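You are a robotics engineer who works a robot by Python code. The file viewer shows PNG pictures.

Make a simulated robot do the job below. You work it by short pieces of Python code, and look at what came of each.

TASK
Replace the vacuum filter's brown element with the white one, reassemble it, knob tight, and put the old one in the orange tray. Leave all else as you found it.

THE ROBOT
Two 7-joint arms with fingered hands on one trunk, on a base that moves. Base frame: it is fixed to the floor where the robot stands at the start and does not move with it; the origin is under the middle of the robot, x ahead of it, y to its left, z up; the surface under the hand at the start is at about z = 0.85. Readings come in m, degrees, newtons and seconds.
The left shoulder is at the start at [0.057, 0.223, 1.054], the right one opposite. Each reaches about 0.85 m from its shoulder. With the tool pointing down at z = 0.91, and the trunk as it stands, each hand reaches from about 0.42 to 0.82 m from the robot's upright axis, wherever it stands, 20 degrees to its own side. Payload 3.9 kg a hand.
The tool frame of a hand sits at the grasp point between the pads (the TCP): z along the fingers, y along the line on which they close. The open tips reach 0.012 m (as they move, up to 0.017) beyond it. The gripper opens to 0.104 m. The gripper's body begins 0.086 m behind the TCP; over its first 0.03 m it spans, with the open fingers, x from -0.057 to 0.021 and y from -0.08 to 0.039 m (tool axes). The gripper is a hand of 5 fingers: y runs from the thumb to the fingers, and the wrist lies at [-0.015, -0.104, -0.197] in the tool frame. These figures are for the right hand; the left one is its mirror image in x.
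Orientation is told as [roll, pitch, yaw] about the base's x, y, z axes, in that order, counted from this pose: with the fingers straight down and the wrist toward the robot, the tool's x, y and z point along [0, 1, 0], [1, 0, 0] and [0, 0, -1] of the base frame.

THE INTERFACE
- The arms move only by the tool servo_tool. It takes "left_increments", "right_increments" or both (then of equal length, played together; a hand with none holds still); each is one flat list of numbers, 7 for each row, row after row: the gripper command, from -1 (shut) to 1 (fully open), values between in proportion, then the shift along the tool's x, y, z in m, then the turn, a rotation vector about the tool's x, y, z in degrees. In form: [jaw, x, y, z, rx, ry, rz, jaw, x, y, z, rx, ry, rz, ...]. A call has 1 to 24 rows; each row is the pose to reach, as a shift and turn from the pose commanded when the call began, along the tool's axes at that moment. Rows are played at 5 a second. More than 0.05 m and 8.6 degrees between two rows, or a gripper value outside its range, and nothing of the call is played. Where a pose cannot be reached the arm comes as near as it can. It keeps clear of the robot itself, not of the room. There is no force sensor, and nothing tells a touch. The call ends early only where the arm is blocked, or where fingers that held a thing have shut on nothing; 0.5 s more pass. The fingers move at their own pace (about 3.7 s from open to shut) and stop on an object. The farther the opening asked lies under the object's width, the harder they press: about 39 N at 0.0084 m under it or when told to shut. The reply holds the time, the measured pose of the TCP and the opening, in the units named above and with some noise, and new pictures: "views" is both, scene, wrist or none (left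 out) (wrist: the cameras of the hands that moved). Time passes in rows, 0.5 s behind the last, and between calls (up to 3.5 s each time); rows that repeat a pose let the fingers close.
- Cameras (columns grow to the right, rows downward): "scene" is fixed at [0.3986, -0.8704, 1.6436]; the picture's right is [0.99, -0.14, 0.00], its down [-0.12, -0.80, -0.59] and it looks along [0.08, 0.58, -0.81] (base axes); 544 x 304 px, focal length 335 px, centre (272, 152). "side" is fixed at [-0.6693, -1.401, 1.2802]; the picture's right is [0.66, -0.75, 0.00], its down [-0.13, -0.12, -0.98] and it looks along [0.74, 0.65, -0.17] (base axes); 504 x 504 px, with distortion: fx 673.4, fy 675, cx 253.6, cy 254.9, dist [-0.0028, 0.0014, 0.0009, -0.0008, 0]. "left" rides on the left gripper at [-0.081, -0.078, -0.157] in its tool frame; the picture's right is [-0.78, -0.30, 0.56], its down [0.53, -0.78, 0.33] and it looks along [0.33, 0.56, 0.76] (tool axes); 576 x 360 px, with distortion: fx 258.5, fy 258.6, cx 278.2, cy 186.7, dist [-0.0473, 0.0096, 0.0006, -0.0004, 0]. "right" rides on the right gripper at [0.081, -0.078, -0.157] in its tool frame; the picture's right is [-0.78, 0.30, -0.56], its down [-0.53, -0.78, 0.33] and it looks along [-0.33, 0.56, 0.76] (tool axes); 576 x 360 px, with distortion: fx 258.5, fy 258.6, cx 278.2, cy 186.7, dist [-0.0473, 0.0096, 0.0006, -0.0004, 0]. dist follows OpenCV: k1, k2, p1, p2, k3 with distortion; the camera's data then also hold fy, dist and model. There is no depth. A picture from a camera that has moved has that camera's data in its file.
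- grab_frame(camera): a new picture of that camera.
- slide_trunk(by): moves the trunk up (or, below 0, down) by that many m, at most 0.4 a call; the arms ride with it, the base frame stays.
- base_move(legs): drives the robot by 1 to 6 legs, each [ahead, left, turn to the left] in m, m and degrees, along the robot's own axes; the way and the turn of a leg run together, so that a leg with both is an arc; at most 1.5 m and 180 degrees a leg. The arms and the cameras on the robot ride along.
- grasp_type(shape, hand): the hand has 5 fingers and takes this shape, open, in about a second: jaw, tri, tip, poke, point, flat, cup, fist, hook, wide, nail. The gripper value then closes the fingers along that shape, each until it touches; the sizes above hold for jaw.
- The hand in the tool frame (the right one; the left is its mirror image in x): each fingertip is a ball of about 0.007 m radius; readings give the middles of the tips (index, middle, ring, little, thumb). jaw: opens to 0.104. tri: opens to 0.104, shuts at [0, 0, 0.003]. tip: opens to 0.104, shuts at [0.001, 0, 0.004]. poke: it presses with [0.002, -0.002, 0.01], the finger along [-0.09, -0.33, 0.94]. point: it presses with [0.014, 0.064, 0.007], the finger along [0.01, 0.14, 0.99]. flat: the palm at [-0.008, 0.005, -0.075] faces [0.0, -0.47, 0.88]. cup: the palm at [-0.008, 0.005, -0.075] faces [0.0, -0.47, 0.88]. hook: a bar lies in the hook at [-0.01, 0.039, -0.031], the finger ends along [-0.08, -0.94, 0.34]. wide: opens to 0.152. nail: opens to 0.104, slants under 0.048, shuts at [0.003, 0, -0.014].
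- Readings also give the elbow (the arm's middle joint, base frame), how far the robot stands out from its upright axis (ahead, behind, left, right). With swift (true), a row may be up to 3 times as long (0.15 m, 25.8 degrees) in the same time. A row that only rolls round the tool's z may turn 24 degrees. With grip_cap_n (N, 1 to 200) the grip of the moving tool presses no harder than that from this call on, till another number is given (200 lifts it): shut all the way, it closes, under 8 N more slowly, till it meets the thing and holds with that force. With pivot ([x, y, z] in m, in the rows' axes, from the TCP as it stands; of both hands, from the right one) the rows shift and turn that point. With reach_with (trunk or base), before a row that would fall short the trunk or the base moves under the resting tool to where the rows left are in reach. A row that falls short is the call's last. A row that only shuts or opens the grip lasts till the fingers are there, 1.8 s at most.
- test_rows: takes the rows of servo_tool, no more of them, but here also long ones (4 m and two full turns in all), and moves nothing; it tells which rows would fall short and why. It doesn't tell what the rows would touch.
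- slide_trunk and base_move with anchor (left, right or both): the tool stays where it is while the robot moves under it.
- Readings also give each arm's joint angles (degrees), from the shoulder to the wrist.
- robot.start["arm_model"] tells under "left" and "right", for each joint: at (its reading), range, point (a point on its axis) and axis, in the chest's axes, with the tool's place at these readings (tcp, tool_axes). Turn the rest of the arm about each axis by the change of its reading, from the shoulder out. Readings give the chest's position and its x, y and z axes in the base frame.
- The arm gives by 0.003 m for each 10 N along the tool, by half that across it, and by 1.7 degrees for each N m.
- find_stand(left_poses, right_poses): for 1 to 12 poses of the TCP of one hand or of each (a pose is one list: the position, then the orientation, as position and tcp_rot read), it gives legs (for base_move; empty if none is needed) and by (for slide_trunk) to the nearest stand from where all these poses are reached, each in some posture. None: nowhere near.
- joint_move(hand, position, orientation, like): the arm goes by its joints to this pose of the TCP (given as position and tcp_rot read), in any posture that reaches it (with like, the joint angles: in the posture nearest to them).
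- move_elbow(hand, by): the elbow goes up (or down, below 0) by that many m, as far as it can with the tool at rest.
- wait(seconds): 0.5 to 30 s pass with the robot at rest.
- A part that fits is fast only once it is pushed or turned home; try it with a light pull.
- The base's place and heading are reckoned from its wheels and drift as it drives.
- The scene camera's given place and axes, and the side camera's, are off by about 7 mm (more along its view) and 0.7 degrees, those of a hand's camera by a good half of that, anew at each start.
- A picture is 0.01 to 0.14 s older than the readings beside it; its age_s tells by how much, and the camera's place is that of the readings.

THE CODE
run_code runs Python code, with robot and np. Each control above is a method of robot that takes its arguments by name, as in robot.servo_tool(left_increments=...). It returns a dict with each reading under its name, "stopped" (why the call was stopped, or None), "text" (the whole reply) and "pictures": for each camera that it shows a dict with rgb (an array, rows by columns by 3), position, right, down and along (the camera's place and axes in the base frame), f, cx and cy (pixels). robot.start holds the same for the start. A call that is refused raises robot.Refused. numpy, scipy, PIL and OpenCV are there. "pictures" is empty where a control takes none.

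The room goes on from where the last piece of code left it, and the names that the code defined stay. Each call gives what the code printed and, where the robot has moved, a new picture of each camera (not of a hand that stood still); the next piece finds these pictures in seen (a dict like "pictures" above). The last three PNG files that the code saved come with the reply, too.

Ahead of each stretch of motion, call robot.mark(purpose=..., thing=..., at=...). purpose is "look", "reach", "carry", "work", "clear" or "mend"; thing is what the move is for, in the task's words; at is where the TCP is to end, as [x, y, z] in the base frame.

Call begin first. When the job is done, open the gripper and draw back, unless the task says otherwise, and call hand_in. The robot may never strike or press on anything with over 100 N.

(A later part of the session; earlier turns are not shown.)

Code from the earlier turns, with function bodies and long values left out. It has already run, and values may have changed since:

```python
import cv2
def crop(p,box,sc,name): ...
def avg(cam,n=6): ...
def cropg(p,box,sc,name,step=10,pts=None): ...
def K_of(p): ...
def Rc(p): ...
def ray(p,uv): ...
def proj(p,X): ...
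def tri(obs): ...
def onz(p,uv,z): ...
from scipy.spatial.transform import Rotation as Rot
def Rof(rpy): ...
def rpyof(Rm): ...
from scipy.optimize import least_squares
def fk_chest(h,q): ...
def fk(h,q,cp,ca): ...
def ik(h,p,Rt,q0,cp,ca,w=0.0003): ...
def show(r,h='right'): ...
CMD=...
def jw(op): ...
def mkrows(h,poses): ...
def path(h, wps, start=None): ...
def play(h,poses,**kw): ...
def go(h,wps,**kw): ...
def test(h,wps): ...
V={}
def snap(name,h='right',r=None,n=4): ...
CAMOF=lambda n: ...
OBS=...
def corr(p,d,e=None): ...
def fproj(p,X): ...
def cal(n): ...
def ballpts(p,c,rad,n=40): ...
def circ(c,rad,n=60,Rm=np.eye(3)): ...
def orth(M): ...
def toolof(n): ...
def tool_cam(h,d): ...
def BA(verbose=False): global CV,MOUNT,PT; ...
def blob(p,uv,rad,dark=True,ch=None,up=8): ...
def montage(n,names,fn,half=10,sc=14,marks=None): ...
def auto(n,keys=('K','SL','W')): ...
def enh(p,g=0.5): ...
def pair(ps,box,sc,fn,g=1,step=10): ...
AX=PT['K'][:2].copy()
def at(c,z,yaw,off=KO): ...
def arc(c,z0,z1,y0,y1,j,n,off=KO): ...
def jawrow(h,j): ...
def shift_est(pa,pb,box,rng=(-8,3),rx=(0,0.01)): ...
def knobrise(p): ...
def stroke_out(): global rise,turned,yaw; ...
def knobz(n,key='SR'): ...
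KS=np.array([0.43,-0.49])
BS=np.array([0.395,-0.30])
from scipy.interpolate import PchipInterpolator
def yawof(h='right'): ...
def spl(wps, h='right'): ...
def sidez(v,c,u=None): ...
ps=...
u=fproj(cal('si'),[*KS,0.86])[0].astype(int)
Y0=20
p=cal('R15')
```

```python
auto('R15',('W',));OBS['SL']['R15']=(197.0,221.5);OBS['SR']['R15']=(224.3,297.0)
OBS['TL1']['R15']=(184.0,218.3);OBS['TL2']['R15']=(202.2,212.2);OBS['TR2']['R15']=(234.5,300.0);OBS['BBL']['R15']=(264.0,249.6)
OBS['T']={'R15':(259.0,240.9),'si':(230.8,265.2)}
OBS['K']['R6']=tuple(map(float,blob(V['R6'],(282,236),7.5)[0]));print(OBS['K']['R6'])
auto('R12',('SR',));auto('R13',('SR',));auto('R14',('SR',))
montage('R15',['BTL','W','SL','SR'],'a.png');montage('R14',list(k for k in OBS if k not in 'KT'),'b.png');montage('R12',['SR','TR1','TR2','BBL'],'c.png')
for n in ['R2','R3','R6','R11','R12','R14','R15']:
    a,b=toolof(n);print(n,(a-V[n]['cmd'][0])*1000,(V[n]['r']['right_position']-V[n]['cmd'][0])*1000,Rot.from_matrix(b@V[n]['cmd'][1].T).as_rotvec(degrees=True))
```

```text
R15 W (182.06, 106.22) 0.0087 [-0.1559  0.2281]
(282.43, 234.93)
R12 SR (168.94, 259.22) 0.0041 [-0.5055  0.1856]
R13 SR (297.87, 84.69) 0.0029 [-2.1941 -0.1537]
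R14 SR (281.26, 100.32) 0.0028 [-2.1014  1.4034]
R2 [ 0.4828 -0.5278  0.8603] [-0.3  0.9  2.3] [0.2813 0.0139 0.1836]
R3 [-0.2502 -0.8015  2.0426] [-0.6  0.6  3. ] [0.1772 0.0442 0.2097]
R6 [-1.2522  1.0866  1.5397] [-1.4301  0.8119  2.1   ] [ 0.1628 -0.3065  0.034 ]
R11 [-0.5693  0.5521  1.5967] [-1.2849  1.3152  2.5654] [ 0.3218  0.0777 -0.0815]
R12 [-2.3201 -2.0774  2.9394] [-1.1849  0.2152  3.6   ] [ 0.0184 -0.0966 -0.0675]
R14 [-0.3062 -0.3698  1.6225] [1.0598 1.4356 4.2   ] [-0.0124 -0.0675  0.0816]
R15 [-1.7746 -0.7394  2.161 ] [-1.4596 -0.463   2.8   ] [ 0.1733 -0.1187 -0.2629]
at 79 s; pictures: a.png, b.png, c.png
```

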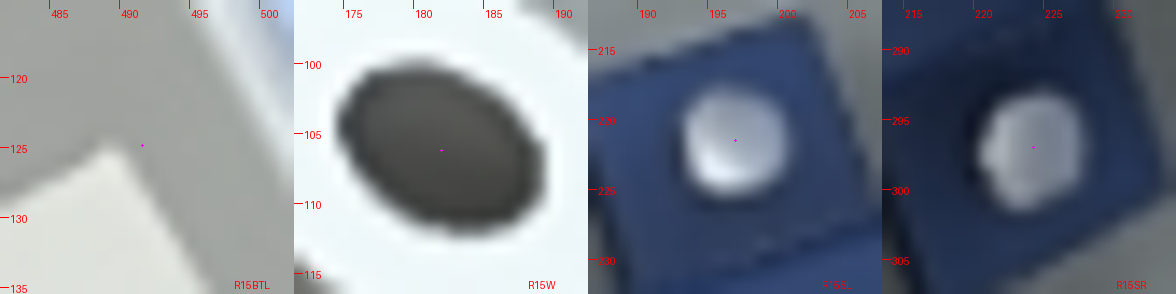

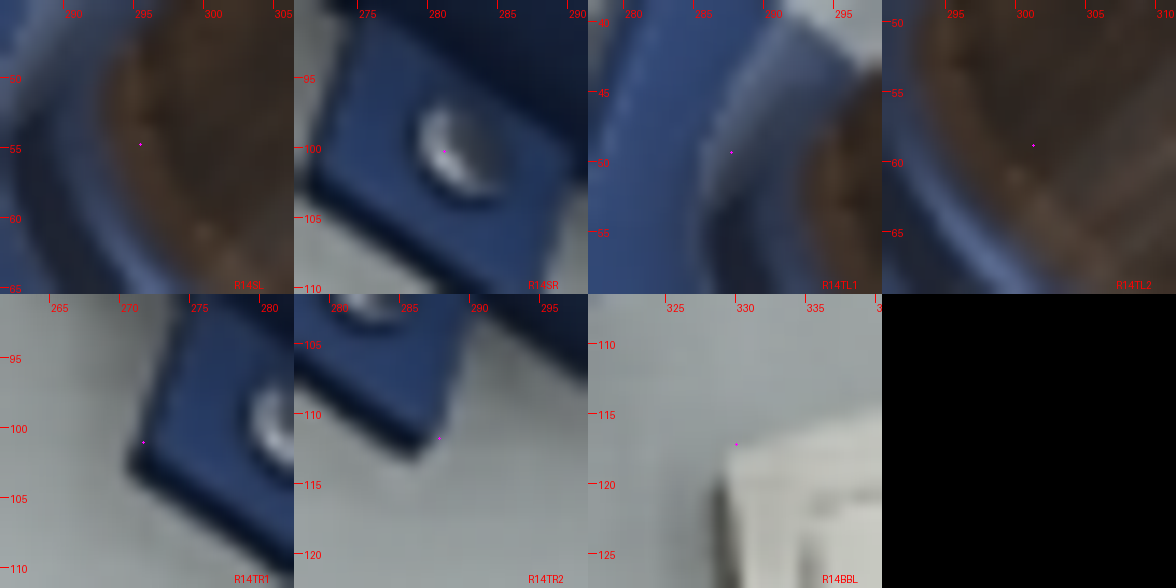

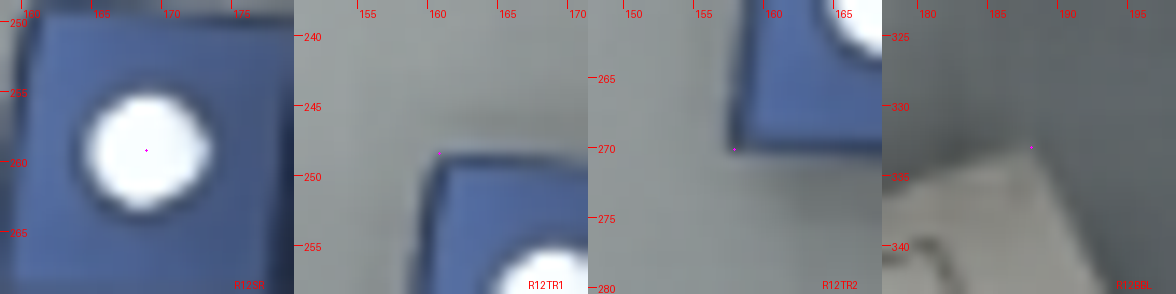

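```python
OBS['BTL']['R15']=(489.6,124.4);OBS['SR'].pop('R13');OBS['SR']['R14']=(282.4,99.9);OBS['TR1']['R14']=(270.6,102.3);OBS['TR2']['R14']=(286.9,112.9);OBS['BBL']['R14']=(329.0,118.0)
OBS['TR1']['R12']=(160.2,248.3);OBS['TR2']['R12']=(157.4,270.5);OBS['BBL']['R12']=(188.1,332.6)
BA()
for n in ['R2','R3','R6','R12','R14','R15']:
    q=CV[n];tc=tool_cam('right',MOUNT['right']);Rt=Rc(q)@Rc(tc).T;a=q['position']-Rt@tc['position']
    print(n,(a-V[n]['cmd'][0])*1000,Rot.from_matrix(Rt@V[n]['cmd'][1].T).as_rotvec(degrees=True))
```

```text
cost 92.22149994633668 141 tips [ 0.1 -0.4 -0.1 -0.   0.  -0.1  1.2 -0.5  1.7 -0.4 -0.2  0.3  1.   0.5]
sc [-1.217  -1.34    9.4007] [-0.3481  0.503  -0.0105] [2.7 3.  2.5]
si [-3.2712 -7.2049  3.5426] [ 0.0297 -0.0601 -0.2201] [5.  4.7 4.6]
right [-2.175  -3.0062 -4.4656] [ 0.1162 -0.0925  0.2283] [0.7 0.6 0.7]
left [-0.6936 -4.1182  0.9493] [ 0.0568 -0.0055 -0.0399] [0.8 1.1 1.2]
K [ 0.5098 -0.2725  0.9789] [0.4 0.4 0.7] 
W [ 0.5937 -0.1084  0.8984] [0.6 0.5 1.1] 
SL [ 0.5282 -0.2277  0.8559] [0.4 0.4 0.9] 
SR [ 0.491  -0.3169  0.856 ] [0.4 0.4 0.9] 
TL1 [ 0.5214 -0.2146  0.8494] [0.4 0.4 1.2] 
TL2 [ 0.5436 -0.2237  0.8513] [0.4 0.4 1.1] 
TR1 [ 0.4761 -0.3215  0.8512] [0.4 0.4 1. ] 
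TR2 [ 0.4986 -0.3308  0.8515] [0.4 0.4 0.9] 
BBL [ 0.5741 -0.3193  0.8535] [0.4 0.4 0.9] 
BTL [ 0.7229 -0.3427  1.1143] [1.1 0.7 1. ] 
BTR [ 0.6574 -0.7573  1.1154] [1.2 1.5 1.4] 
T [ 0.5094 -0.2723  0.9754] [0.6 0.5 1. ] 
L0 [ 0.1 -0.  -0.2] [ 0.01 -0.01  0.01]
L1 [-0.2 -0.1  0.1] [-0.01  0.03 -0.01]
R0 [ 0.2 -0.3  0.1] [ 0.01 -0.05 -0.09]
R12 [0.1 0.1 0.2] [ 0.01 -0.   -0.04]
R14 [0.2 0.2 0.5] [ 0.03 -0.04 -0.01]
R15 [-0.4 -0.2  0.6] [ 0.   -0.   -0.01]
R2 [-0.9  0.4  0.3] [0.05 0.07 0.02]
R3 [ 0.5  0.7 -0.4] [ 0.02 -0.02  0.09]
R4 [ 0.6 -0.1 -1.4] [0.04 0.01 0.04]
R5 [ 0.3 -0.5  0.2] [-0.03 -0.03 -0.03]
R6 [ 0.7 -0.4 -0.1] [-0.05 -0.03  0.02]
R2 [-0.6203  0.064   1.0661] [0.3296 0.0815 0.1992]
R3 [0.4791 0.0347 1.6368] [0.2006 0.0258 0.297 ]
R6 [-0.4362  0.5519  1.567 ] [ 0.1155 -0.3334  0.0555]
R12 [-2.1596 -1.9539  3.1235] [ 0.0295 -0.1001 -0.1036]
R14 [ 0.007  -0.1179  2.1812] [ 0.0213 -0.1063  0.0754]
R15 [-2.1473 -0.9838  2.7509] [ 0.1746 -0.1216 -0.2772]
at 79 s; pictures: none, as the robot has not moved
```

```python
AX=np.array([0.5097,-0.2724]);PT['T'][:2]=AX
def imshift(pa,pb,box):
    a=pa['rgb'][box[1]:box[3],box[0]:box[2]].astype(np.float32).mean(2);b=pb['rgb'][box[1]:box[3],box[0]:box[2]].astype(np.float32).mean(2)
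    W=np.eye(2,3,dtype=np.float32)
    cc,W=cv2.findTransformECC(a,b,W,cv2.MOTION_TRANSLATION,(3,100,1e-6),None,3);return W[:,2],cc
snap('R15b');print(imshift(V['R15'],V['R15b'],(180,205,245,305)), imshift(V['R15'],seen['right'],(180,205,245,305)),V['R15b']['age_s'])
BO=np.array([0,0.0008,0]);E=np.array([-0.0018,-0.0008,0.0025])
r=play('right',spl([(at(AX,0.9475,Y0,BO)-E,Y0,jw(0.066),5)]))
snap('R16');p=cal('R16')
cropg(enh(p,0.8),(195,185,335,325),7,'a.png',pts=np.vstack([fproj(p,circ([*AX,0.957],0.0265)),fproj(p,[[*AX,0.9754],[*AX,0.959],PT['SL'],PT['SR']])]))
```

```text
R15b cam in cmd tool [ 0.0806 -0.0802 -0.1591]
(array([-0.0023, -0.0016], dtype=float32), 0.9999711974235891) (array([-0.0049, -0.0069], dtype=float32), 0.999933557302655) 0.014
max step 0.012 0.0 rows 5
t 80.6 stopped None
  right_position [0.5093, -0.2709, 0.948]
  right_tcp_rot [0.3, -0.3, 19.9]
  right_opening 0.067
  right_fingertips [[0.0089, 0.0404, 0.0036], [-0.0084, 0.0405, 0.0039], [-0.0246, -0.007, -0.0548], [-0.036, -0.0081, -0.062], [-0.0006, -0.0406, 0.0042]]
  right_joint angles [68.3, 62.0, -75.2, 104.4, 62.8, -53.4, 27.0]
  right_elbow [0.1758, -0.5033, 1.1618]
  chest position [-0.0244, -0.0019, 1.223]
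  robot x, y, heading [0.0006, -0.0026, 0.0]
  read-cmd [-0.0014  0.001   0.003 ] [ 0.3844 -0.1796 -0.0992]
R16 cam in cmd tool [ 0.0812 -0.0803 -0.1603]
at 81 s; pictures: scene, right, side, a.png
```

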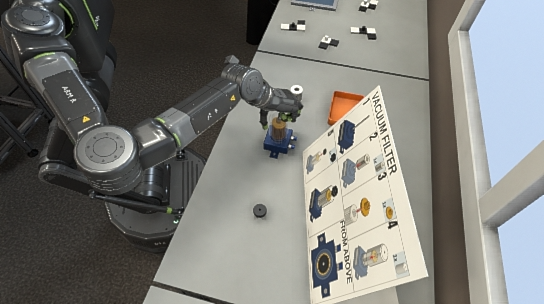

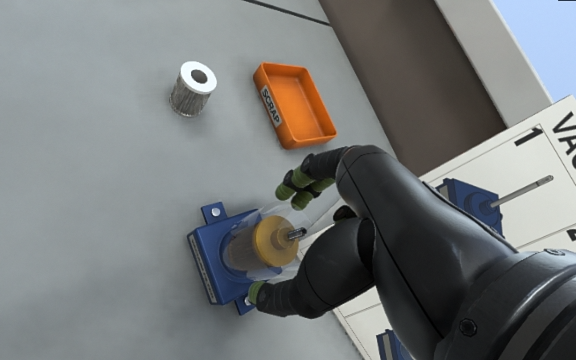

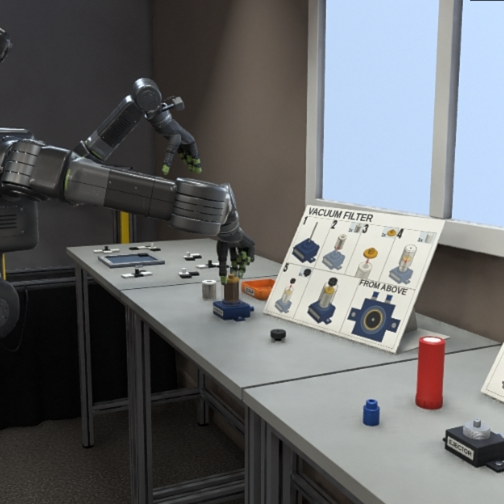

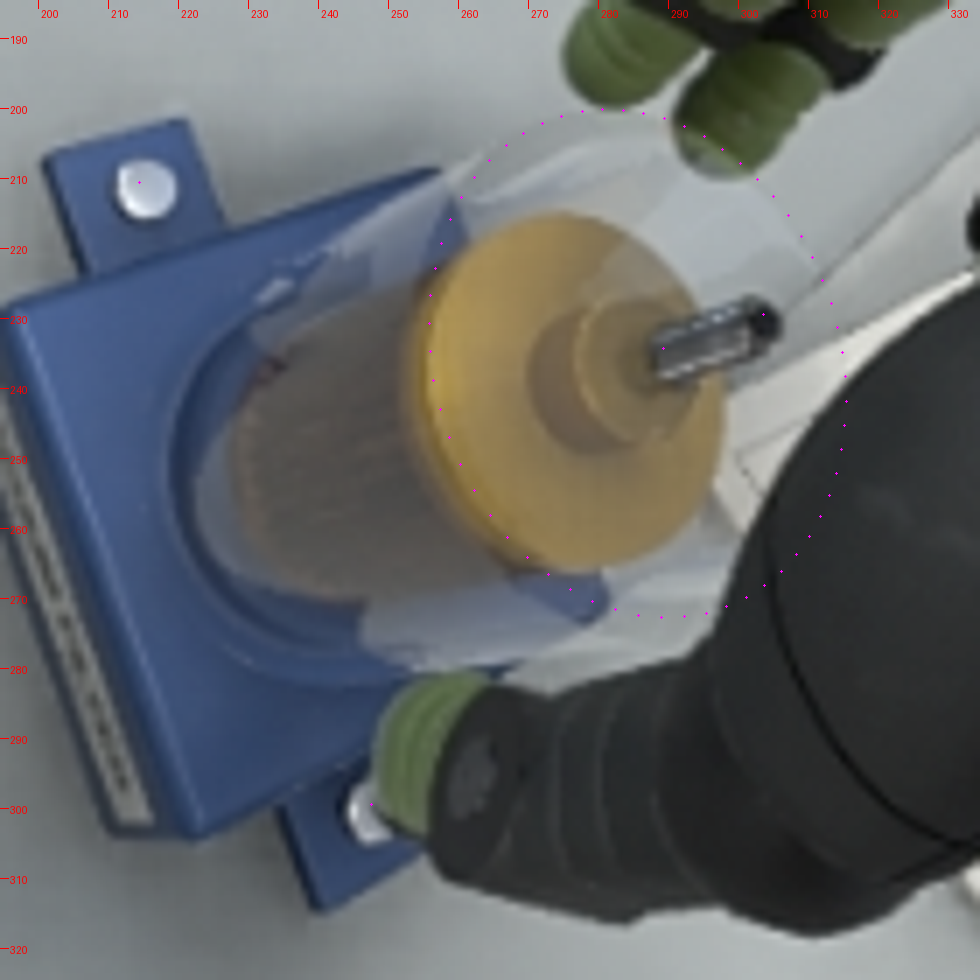

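```python
LC={}
def loc(n,obs,sig=0.3):
    a,b=toolof(n);r=V[n]['r'];a=(a+np.array(r['right_position']))/2;b=orth(b+Rof(r['right_tcp_rot']))
    tc=tool_cam('right',MOUNT['right']);Rtc=Rc(tc)
    X=np.array([PT[k] for k in obs]).reshape(-1,3);UV=np.array(list(obs.values())).reshape(-1,2)
    def cam(x):
        Rt=Rot.from_rotvec(x[3:]*0.0015).as_matrix()@b;t=a+x[:3]*0.0006
        q=dict(V[n]);q['position']=t+Rt@tc['position'];q['right'],q['down'],q['along']=(Rt@Rtc).T;q['tcp']=t;q['Rt']=Rt;return q
    s=least_squares(lambda x:np.r_[x,((fproj(cam(x),X)-UV)/sig).ravel()],np.zeros(6))
    q=cam(s.x);LC[n]=q
    print(n,'tcp',q['tcp'],'rpy',rpyof(q['Rt']).round(2),'-cmd',((q['tcp']-V[n]['cmd'][0])*1000).round(1),'axis in tool',(q['Rt'].T@(np.r_[AX,q['tcp'][2]]-q['tcp'])*1000).round(1),'res',s.fun.round(1))
    return q
def findW(n):
    p=cal(n);u0=fproj(p,PT['W'])[0];pr=np.linalg.norm(fproj(p,circ(PT['W'],0.0145))-u0,axis=1).mean()
    uv,_=blob(p,u0,pr);return blob(p,uv,pr)[0]
def findS(n,k):
    p=dict(cal(n));u0=fproj(p,PT[k])[0];pr=np.linalg.norm(fproj(p,circ(PT[k],0.008))-u0,axis=1).mean()
    g=p['rgb'].astype(float);ratio=np.clip(g[:,:,0]/(g[:,:,2]+1),0,1)**(1/2.2)*255
    p['rgb']=np.dstack([ratio]*3)
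    uv,_=blob(p,u0,pr,False);return blob(p,uv,pr,False)[0]
print(findS('R16','SL'),findS('R15','SL'),findS('R15','SR'))
loc('R16',{'T':(303.7,230.2),'SL':findS('R16','SL'),'W':findW('R16')})
r=play('right',jawrow('right',-1),grip_cap_n=14)
snap('R17');loc('R17',{'SL':findS('R17','SL'),'W':findW('R17')})
robot.mark(purpose='carry',thing='clear bowl of the vacuum filter',at=[*BS,0.917])
c=CMD['right'][0].copy()
r=play('right',spl([(c+[0,0,0.028],Y0,-1,4)]))
snap('R18');loc('R18',{'SL':findS('R18','SL'),'W':findW('R18')});V['si18']=avg('side',8)
pair([V['R17'],V['R18']],(215,195,325,300),7,'a.png',0.8)
pair([V['si15'],V['si18']],(205,245,260,320),11,'b.png')
```

```text
(np.float64(215.23), np.float64(211.65)) (np.float64(196.8), np.float64(221.83)) (np.float64(224.11), np.float64(297.26))
R16 tcp [ 0.5085 -0.271   0.948 ] rpy [ 0.28 -0.09 20.01] -cmd [-2.3  0.9  3. ] axis in tool [-1.8  0.7 -0. ] res [-0.6  0.5  0.   0.1  0.7  0.8  1.1  0.1 -1.2 -1.2 -0.9  1. ]
t 82.3 stopped None
  right_position [0.509, -0.2701, 0.9474]
  right_tcp_rot [0.2, -0.3, 19.9]
  right_opening 0.048
  right_fingertips [[0.0085, 0.0314, 0.004], [-0.0091, 0.0307, 0.0042], [-0.0254, -0.0071, -0.0599], [-0.0358, -0.0063, -0.0666], [-0.0002, -0.0328, 0.0026]]
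  right_joint angles [68.2, 61.9, -75.2, 104.3, 62.7, -53.3, 27.0]
  right_elbow [0.1745, -0.5017, 1.1642]
  chest position [-0.0244, -0.0019, 1.2231]
  robot x, y, heading [0.0006, -0.0026, 0.0]
  read-cmd [-0.0017  0.0018  0.0024] [ 0.2904 -0.2138 -0.0995]
R17 cam in cmd tool [ 0.0825 -0.0794 -0.1598]
R17 tcp [ 0.5086 -0.2703  0.9469] rpy [ 0.13 -0.13 19.87] -cmd [-2.2  1.5  1.9] axis in tool [-2.3  0.4 -0. ] res [-0.6  0.  -1.1 -0.3  0.3  0.1 -0.4 -0.4 -0.1  0.8]
max step 0.007 0.0 rows 4
t 83.4 stopped None
  right_position [0.5084, -0.2707, 0.9755]
  right_tcp_rot [0.2, -0.3, 19.9]
  right_opening 0.0478
  right_fingertips [[0.0091, 0.0305, 0.0042], [-0.0091, 0.0307, 0.0042], [-0.0254, -0.0057, -0.0644], [-0.0375, -0.0059, -0.0718], [-0.0002, -0.0328, 0.0026]]
  right_joint angles [70.7, 62.4, -73.6, 105.3, 65.3, -56.7, 26.2]
  right_elbow [0.1754, -0.5056, 1.169]
  chest position [-0.0246, -0.0019, 1.2231]
  robot x, y, heading [0.0006, -0.0026, 0.0]
  read-cmd [-0.0023  0.0012  0.0025] [ 0.2904 -0.2138 -0.0995]
R18 cam in cmd tool [ 0.0812 -0.0808 -0.1594]
R18 tcp [ 0.5085 -0.2708  0.9751] rpy [ 0.19 -0.2  19.89] -cmd [-2.2  1.   2.1] axis in tool [-1.9  0.6 -0. ] res [ 0.5  0.8 -0.5  0.  -0.   0.  -0.2 -1.2 -0.1  0.8]
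at 83 s; pictures: scene, right, side, a.png, b.png
```

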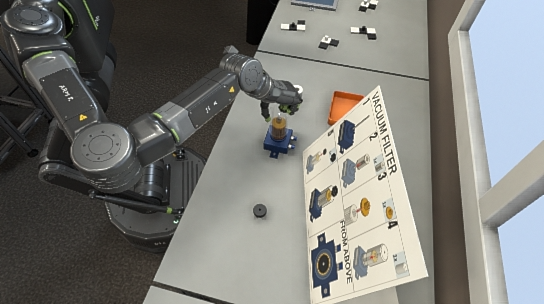

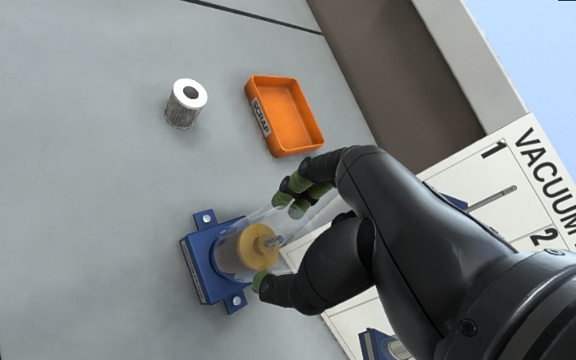

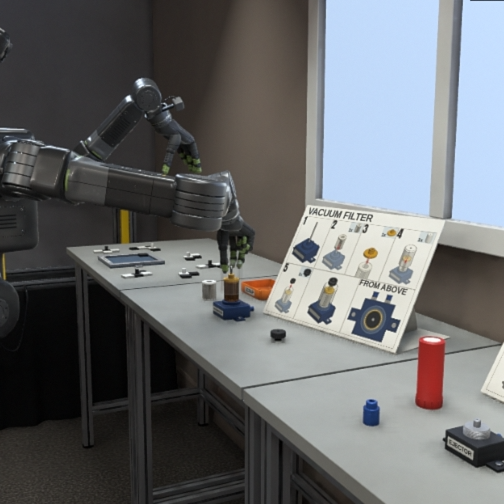

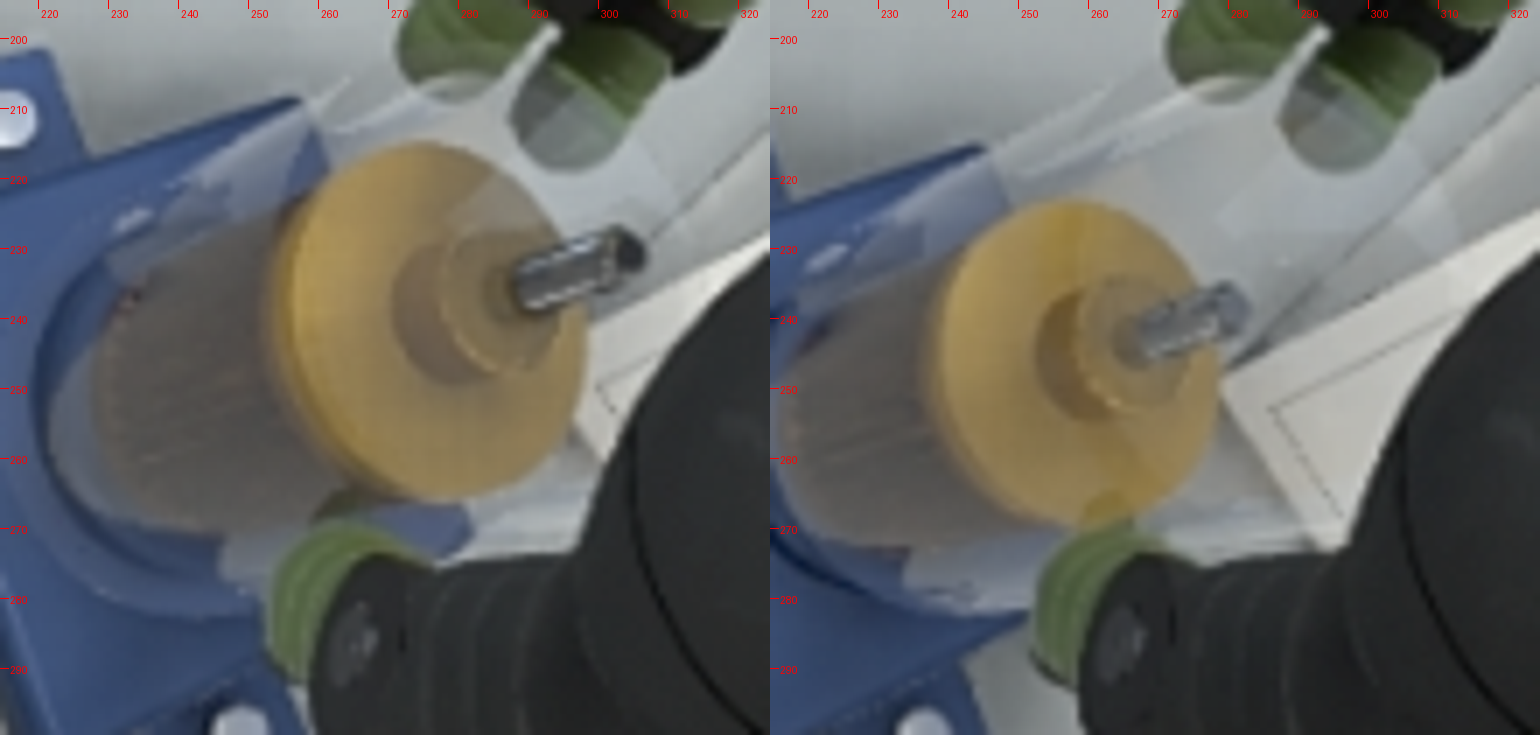

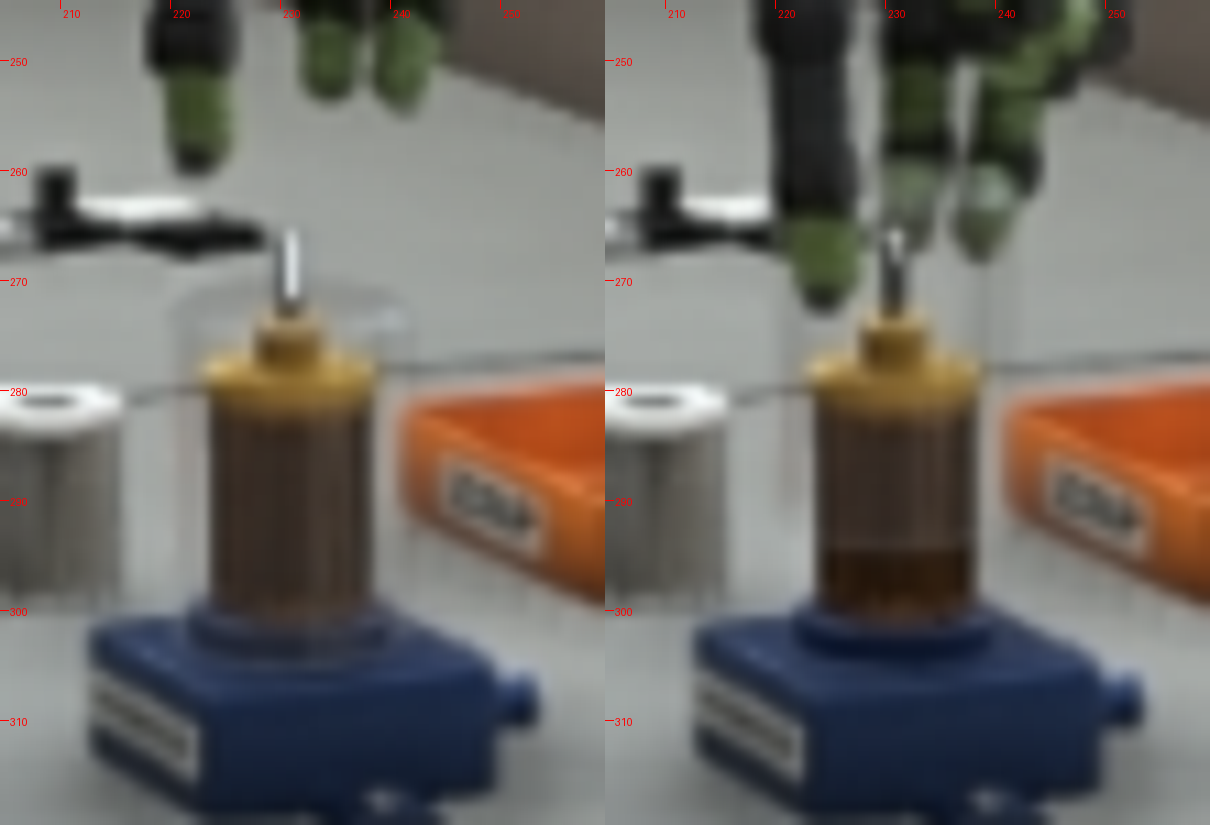

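```python
cB=c.copy()
r=play('right',spl([(c+[0,0,0.108],Y0,-1,4),([0.47,-0.282,1.058],Y0,-1,3),([BS[0]+0.005,BS[1],0.99],Y0,-1,4),([*BS,0.925],Y0,-1,3),([*BS,0.9145],Y0,-1,3)]))
snap('R19',n=16);V['si19']=avg('side',8)
def stretch(p,box,lo=2,hi=98):
    q=dict(p);g=p['rgb'].astype(float);s=g[box[1]:box[3],box[0]:box[2]]
    a,b=np.percentile(s,lo),np.percentile(s,hi);q['rgb']=np.clip((g-a)/(b-a)*255,0,255).astype(np.uint8);return q
pair([V['R19'],stretch(V['R19'],(255,222,300,262),0.1,99.9)],(210,195,325,300),7,'a.png')
u=fproj(cal('si'),[*BS,0.88])[0].astype(int)
cropg(V['si19'],(u[0]-25,u[1]-35,u[0]+25,u[1]+25),14,'b.png',pts=fproj(cal('si'),circ([BS[0]-0.001,BS[1]-0.0005,0.85],0.026,16)))
```

```text
max step 0.03 0.0 rows 17
t 87.1 stopped None
  right_position [0.3942, -0.2986, 0.9149]
  right_tcp_rot [0.3, -0.3, 19.9]
  right_opening 0.0473
  right_fingertips [[0.0091, 0.0305, 0.0042], [-0.0091, 0.0307, 0.0042], [-0.0265, -0.0045, -0.0642], [-0.0375, -0.0059, -0.0718], [-0.0002, -0.0328, 0.0026]]
  right_joint angles [56.5, 80.2, -75.7, 124.5, 52.6, -45.0, 36.4]
  right_elbow [0.08, -0.5458, 1.1866]
  chest position [-0.0253, -0.0021, 1.223]
  robot x, y, heading [0.0006, -0.0026, 0.0]
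  read-cmd [-0.0008  0.0014  0.0004] [ 0.3844 -0.1796 -0.0992]
R19 cam in cmd tool [ 0.0817 -0.0809 -0.1589]
at 87 s; pictures: scene, right, side, a.png, b.png
```

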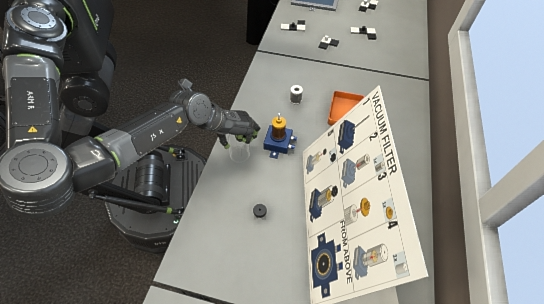

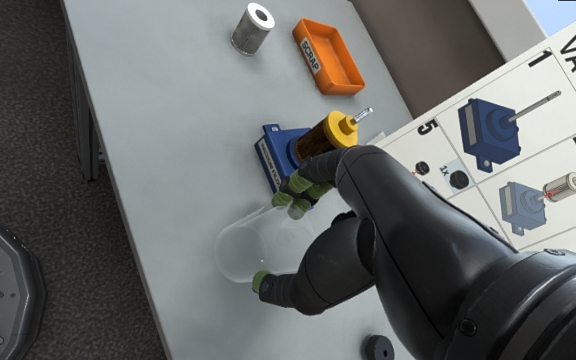

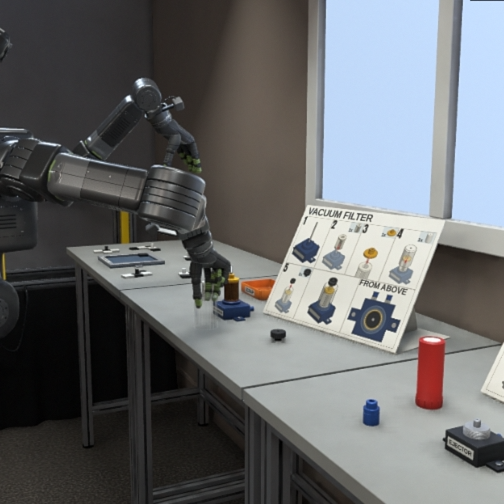

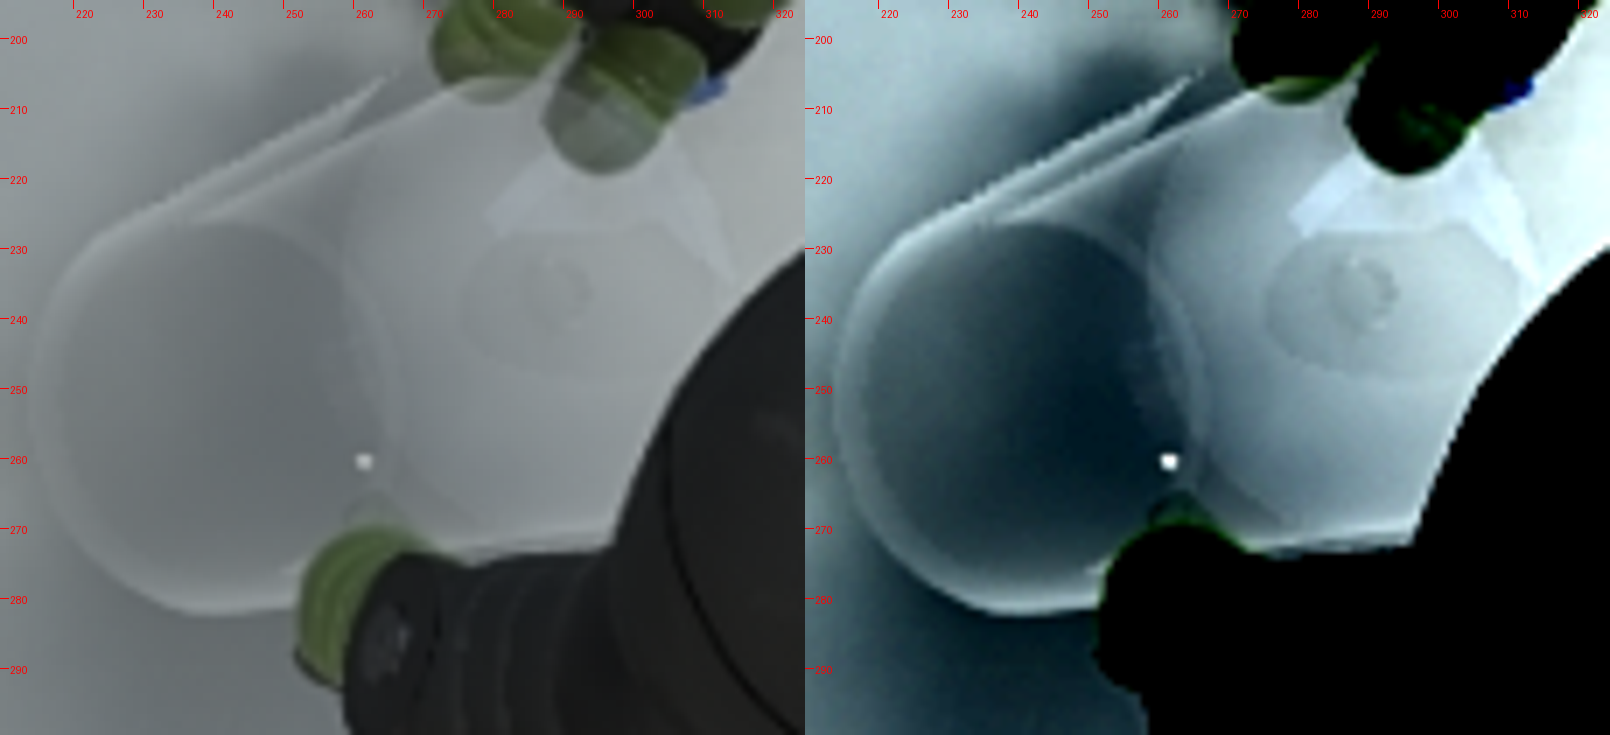

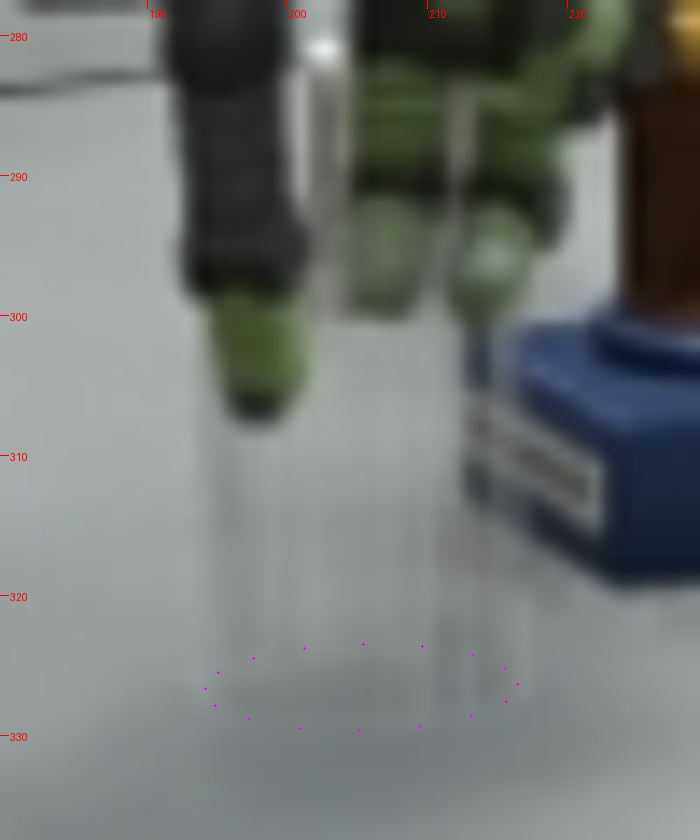

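```python
q=loc('R19',{'W':findW('R19'),'SL':findS('R19','SL')})
def rings(q,c,L,n=40): return np.vstack([fproj(q,circ([c[0],c[1],z],r_,n)) for z,r_ in L])
Lr=[(0.955,0.0075),(0.944,0.0075),(0.942,0.019),(0.938,0.019),(0.9754,0.002)]
cropg(q,(300,95,385,165),13,'a.png',pts=rings(q,AX,Lr,24))
cropg(LC['R17'],(240,205,315,275),13,'b.png',pts=rings(LC['R17'],AX,Lr,24))
cropg(V['si19'],(215,260,247,292),24,'c.png',pts=rings(cal('si'),AX,Lr,24))
```

```text
R19 tcp [ 0.3924 -0.3     0.9152] rpy [ 0.22 -0.14 19.91] -cmd [-2.6  0.   0.7] axis in tool [-14.  119.7   0.2] res [-1.1 -1.5 -0.7 -0.3  0.3 -0.  -0.4 -0.6  0.4  1.8]
at 87 s; pictures: a.png, b.png, c.png
```

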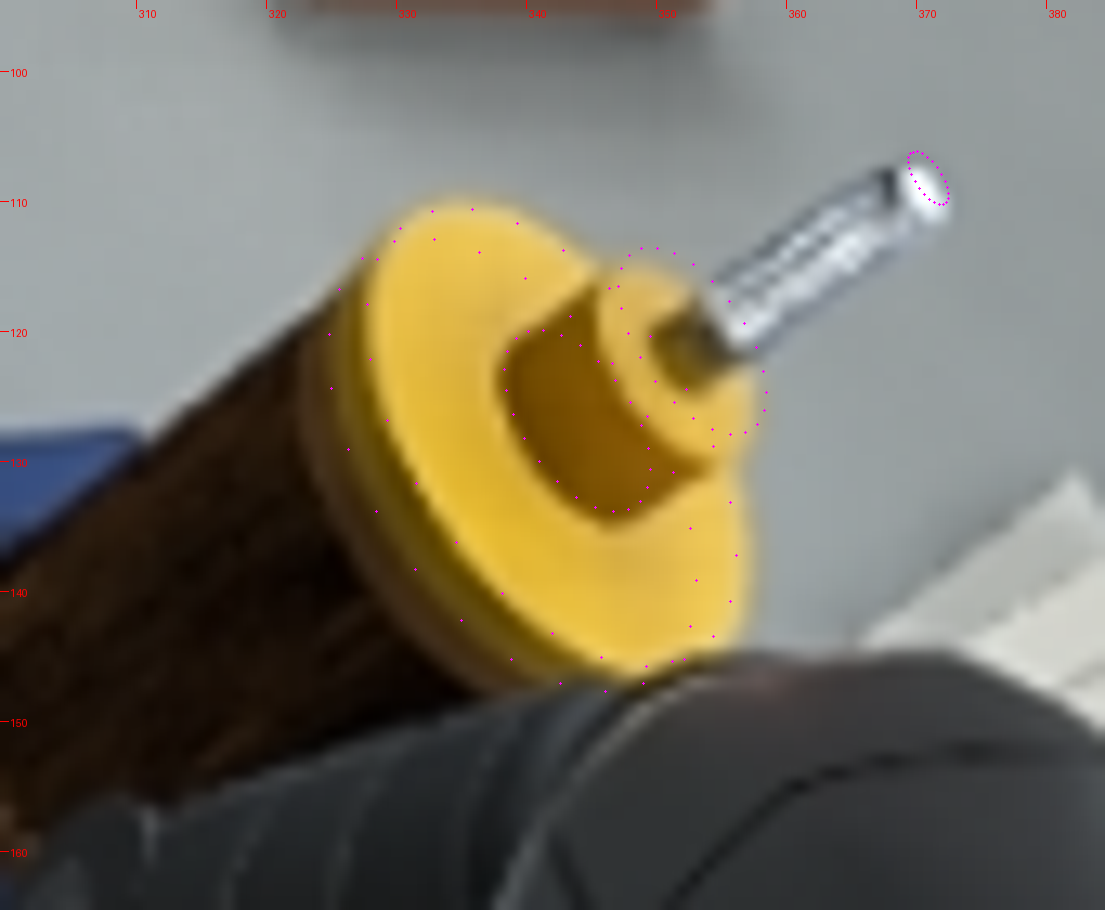

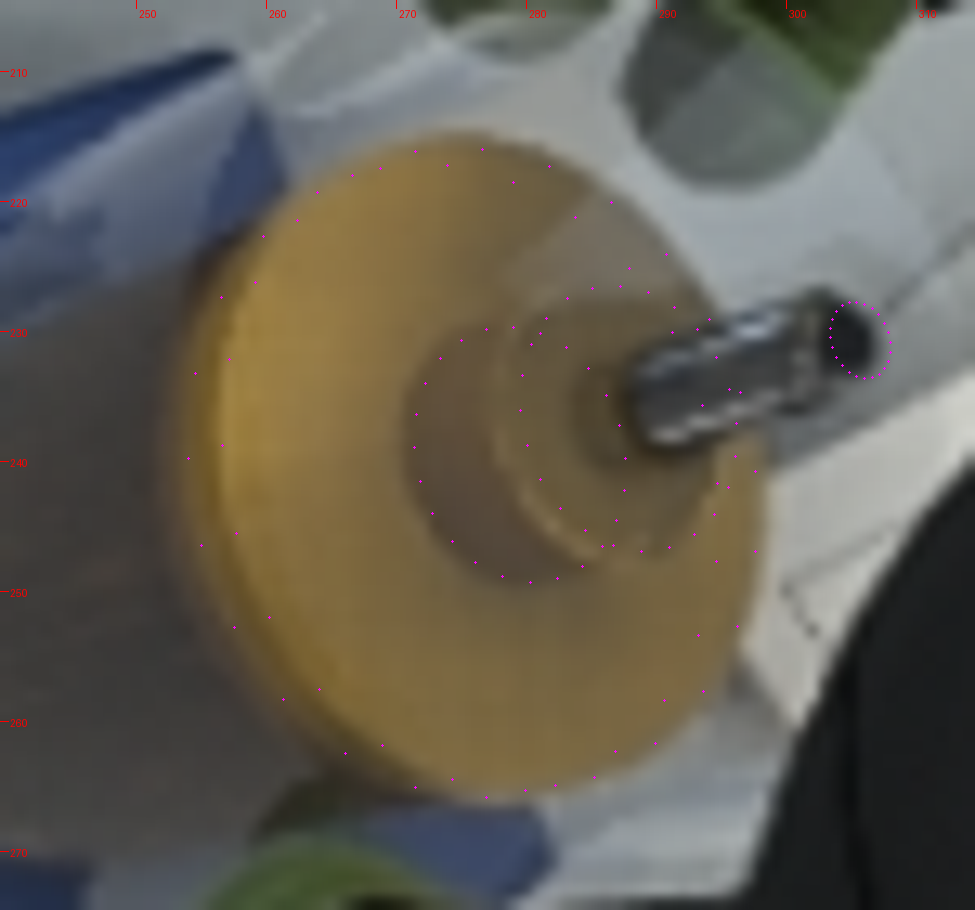

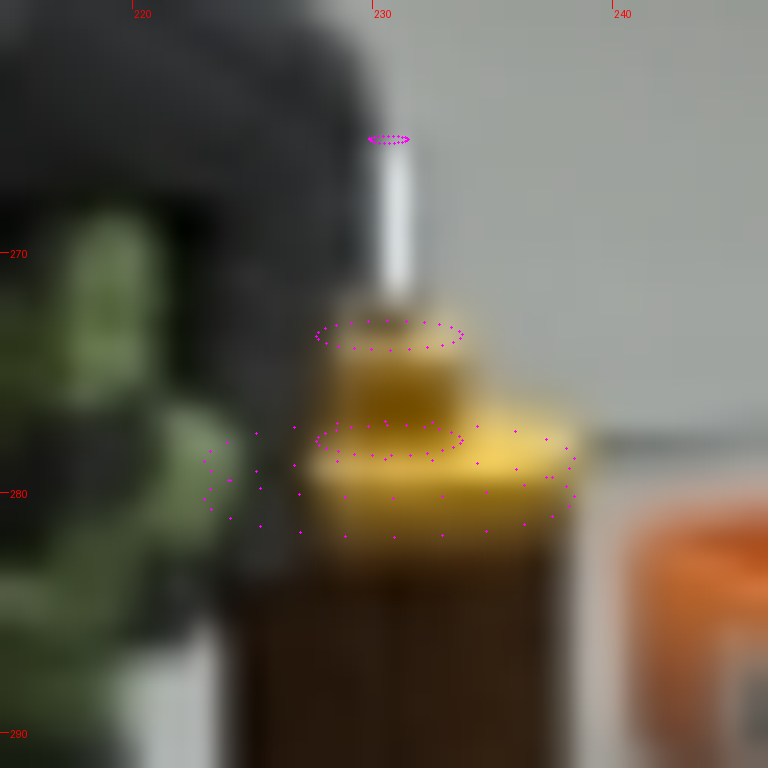

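```python
robot.mark(purpose='clear',thing='clear bowl of the vacuum filter',at=[*BS,0.96])
r=play('right',jawrow('right',jw(0.068))+spl([([*BS,0.955],Y0,jw(0.068),2)]))
snap('R20',n=16)
E=np.array([-0.0022,0.0010,0.0022]);EO=np.array([0,0.0008,0])
robot.mark(purpose='reach',thing='brown element',at=[*AX,0.928])
r=play('right',spl([([0.44,-0.289,1.003],Y0,jw(0.06),3),(at(AX,0.995,Y0,EO)-E,Y0,jw(0.056),3),(at(AX,0.928,Y0,EO)-E,Y0,jw(0.054),5)]))
snap('R21');q=loc('R21',{'W':findW('R21'),'SL':findS('R21','SL')})
cropg(enh(q,0.8),(205,185,345,305),7,'a.png',pts=rings(q,AX,Lr,24))
pair([V['R20'],stretch(V['R20'],(225,225,290,270),0.1,99.9)],(190,200,305,300),7,'b.png')
```

```text
max step 0.02 0.0 rows 2
t 89.0 stopped None
  right_position [0.395, -0.3, 0.957]
  right_tcp_rot [0.3, -0.3, 19.9]
  right_opening 0.0693
  right_fingertips [[0.0087, 0.0407, 0.0037], [-0.0085, 0.0411, 0.0039], [-0.0248, -0.007, -0.0556], [-0.0364, -0.0087, -0.0617], [-0.0006, -0.0424, 0.0032]]
  right_joint angles [60.5, 81.8, -72.2, 126.5, 60.1, -49.8, 32.9]
  right_elbow [0.0705, -0.5445, 1.1944]
  chest position [-0.0248, -0.002, 1.2243]
  robot x, y, heading [0.0006, -0.0026, 0.0]
  read-cmd [0.    0.    0.002] [ 0.3844 -0.1796 -0.0992]
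R20 cam in cmd tool [ 0.0803 -0.0804 -0.1581]
max step 0.031 0.0 rows 11
t 91.6 stopped None
  right_position [0.5112, -0.2719, 0.9271]
  right_tcp_rot [0.3, -0.3, 19.9]
  right_opening 0.0544
  right_fingertips [[0.008, 0.0328, 0.0038], [-0.0087, 0.0338, 0.0038], [-0.0255, -0.0065, -0.0549], [-0.0362, -0.0071, -0.0621], [-0.0001, -0.0354, 0.0034]]
  right_joint angles [66.4, 61.3, -76.0, 102.8, 61.2, -51.0, 27.0]
  right_elbow [0.1735, -0.5019, 1.1569]
  chest position [-0.0239, -0.0018, 1.2224]
  robot x, y, heading [0.0006, -0.0026, 0.0]
  read-cmd [0.0001 0.0018 0.0013] [ 0.3844 -0.1796 -0.0992]
R21 cam in cmd tool [ 0.0833 -0.0774 -0.1594]
R21 tcp [ 0.511  -0.2721  0.9269] rpy [ 0.18 -0.09 19.88] -cmd [-0.2  1.6  1.1] axis in tool [ 0.1 -1.3 -0. ] res [ 0.1 -1.1 -1.1 -0.4  0.2 -0.4  0.3  0.9 -0.2 -0.3]
at 92 s; pictures: scene, right, side, a.png, b.png
```

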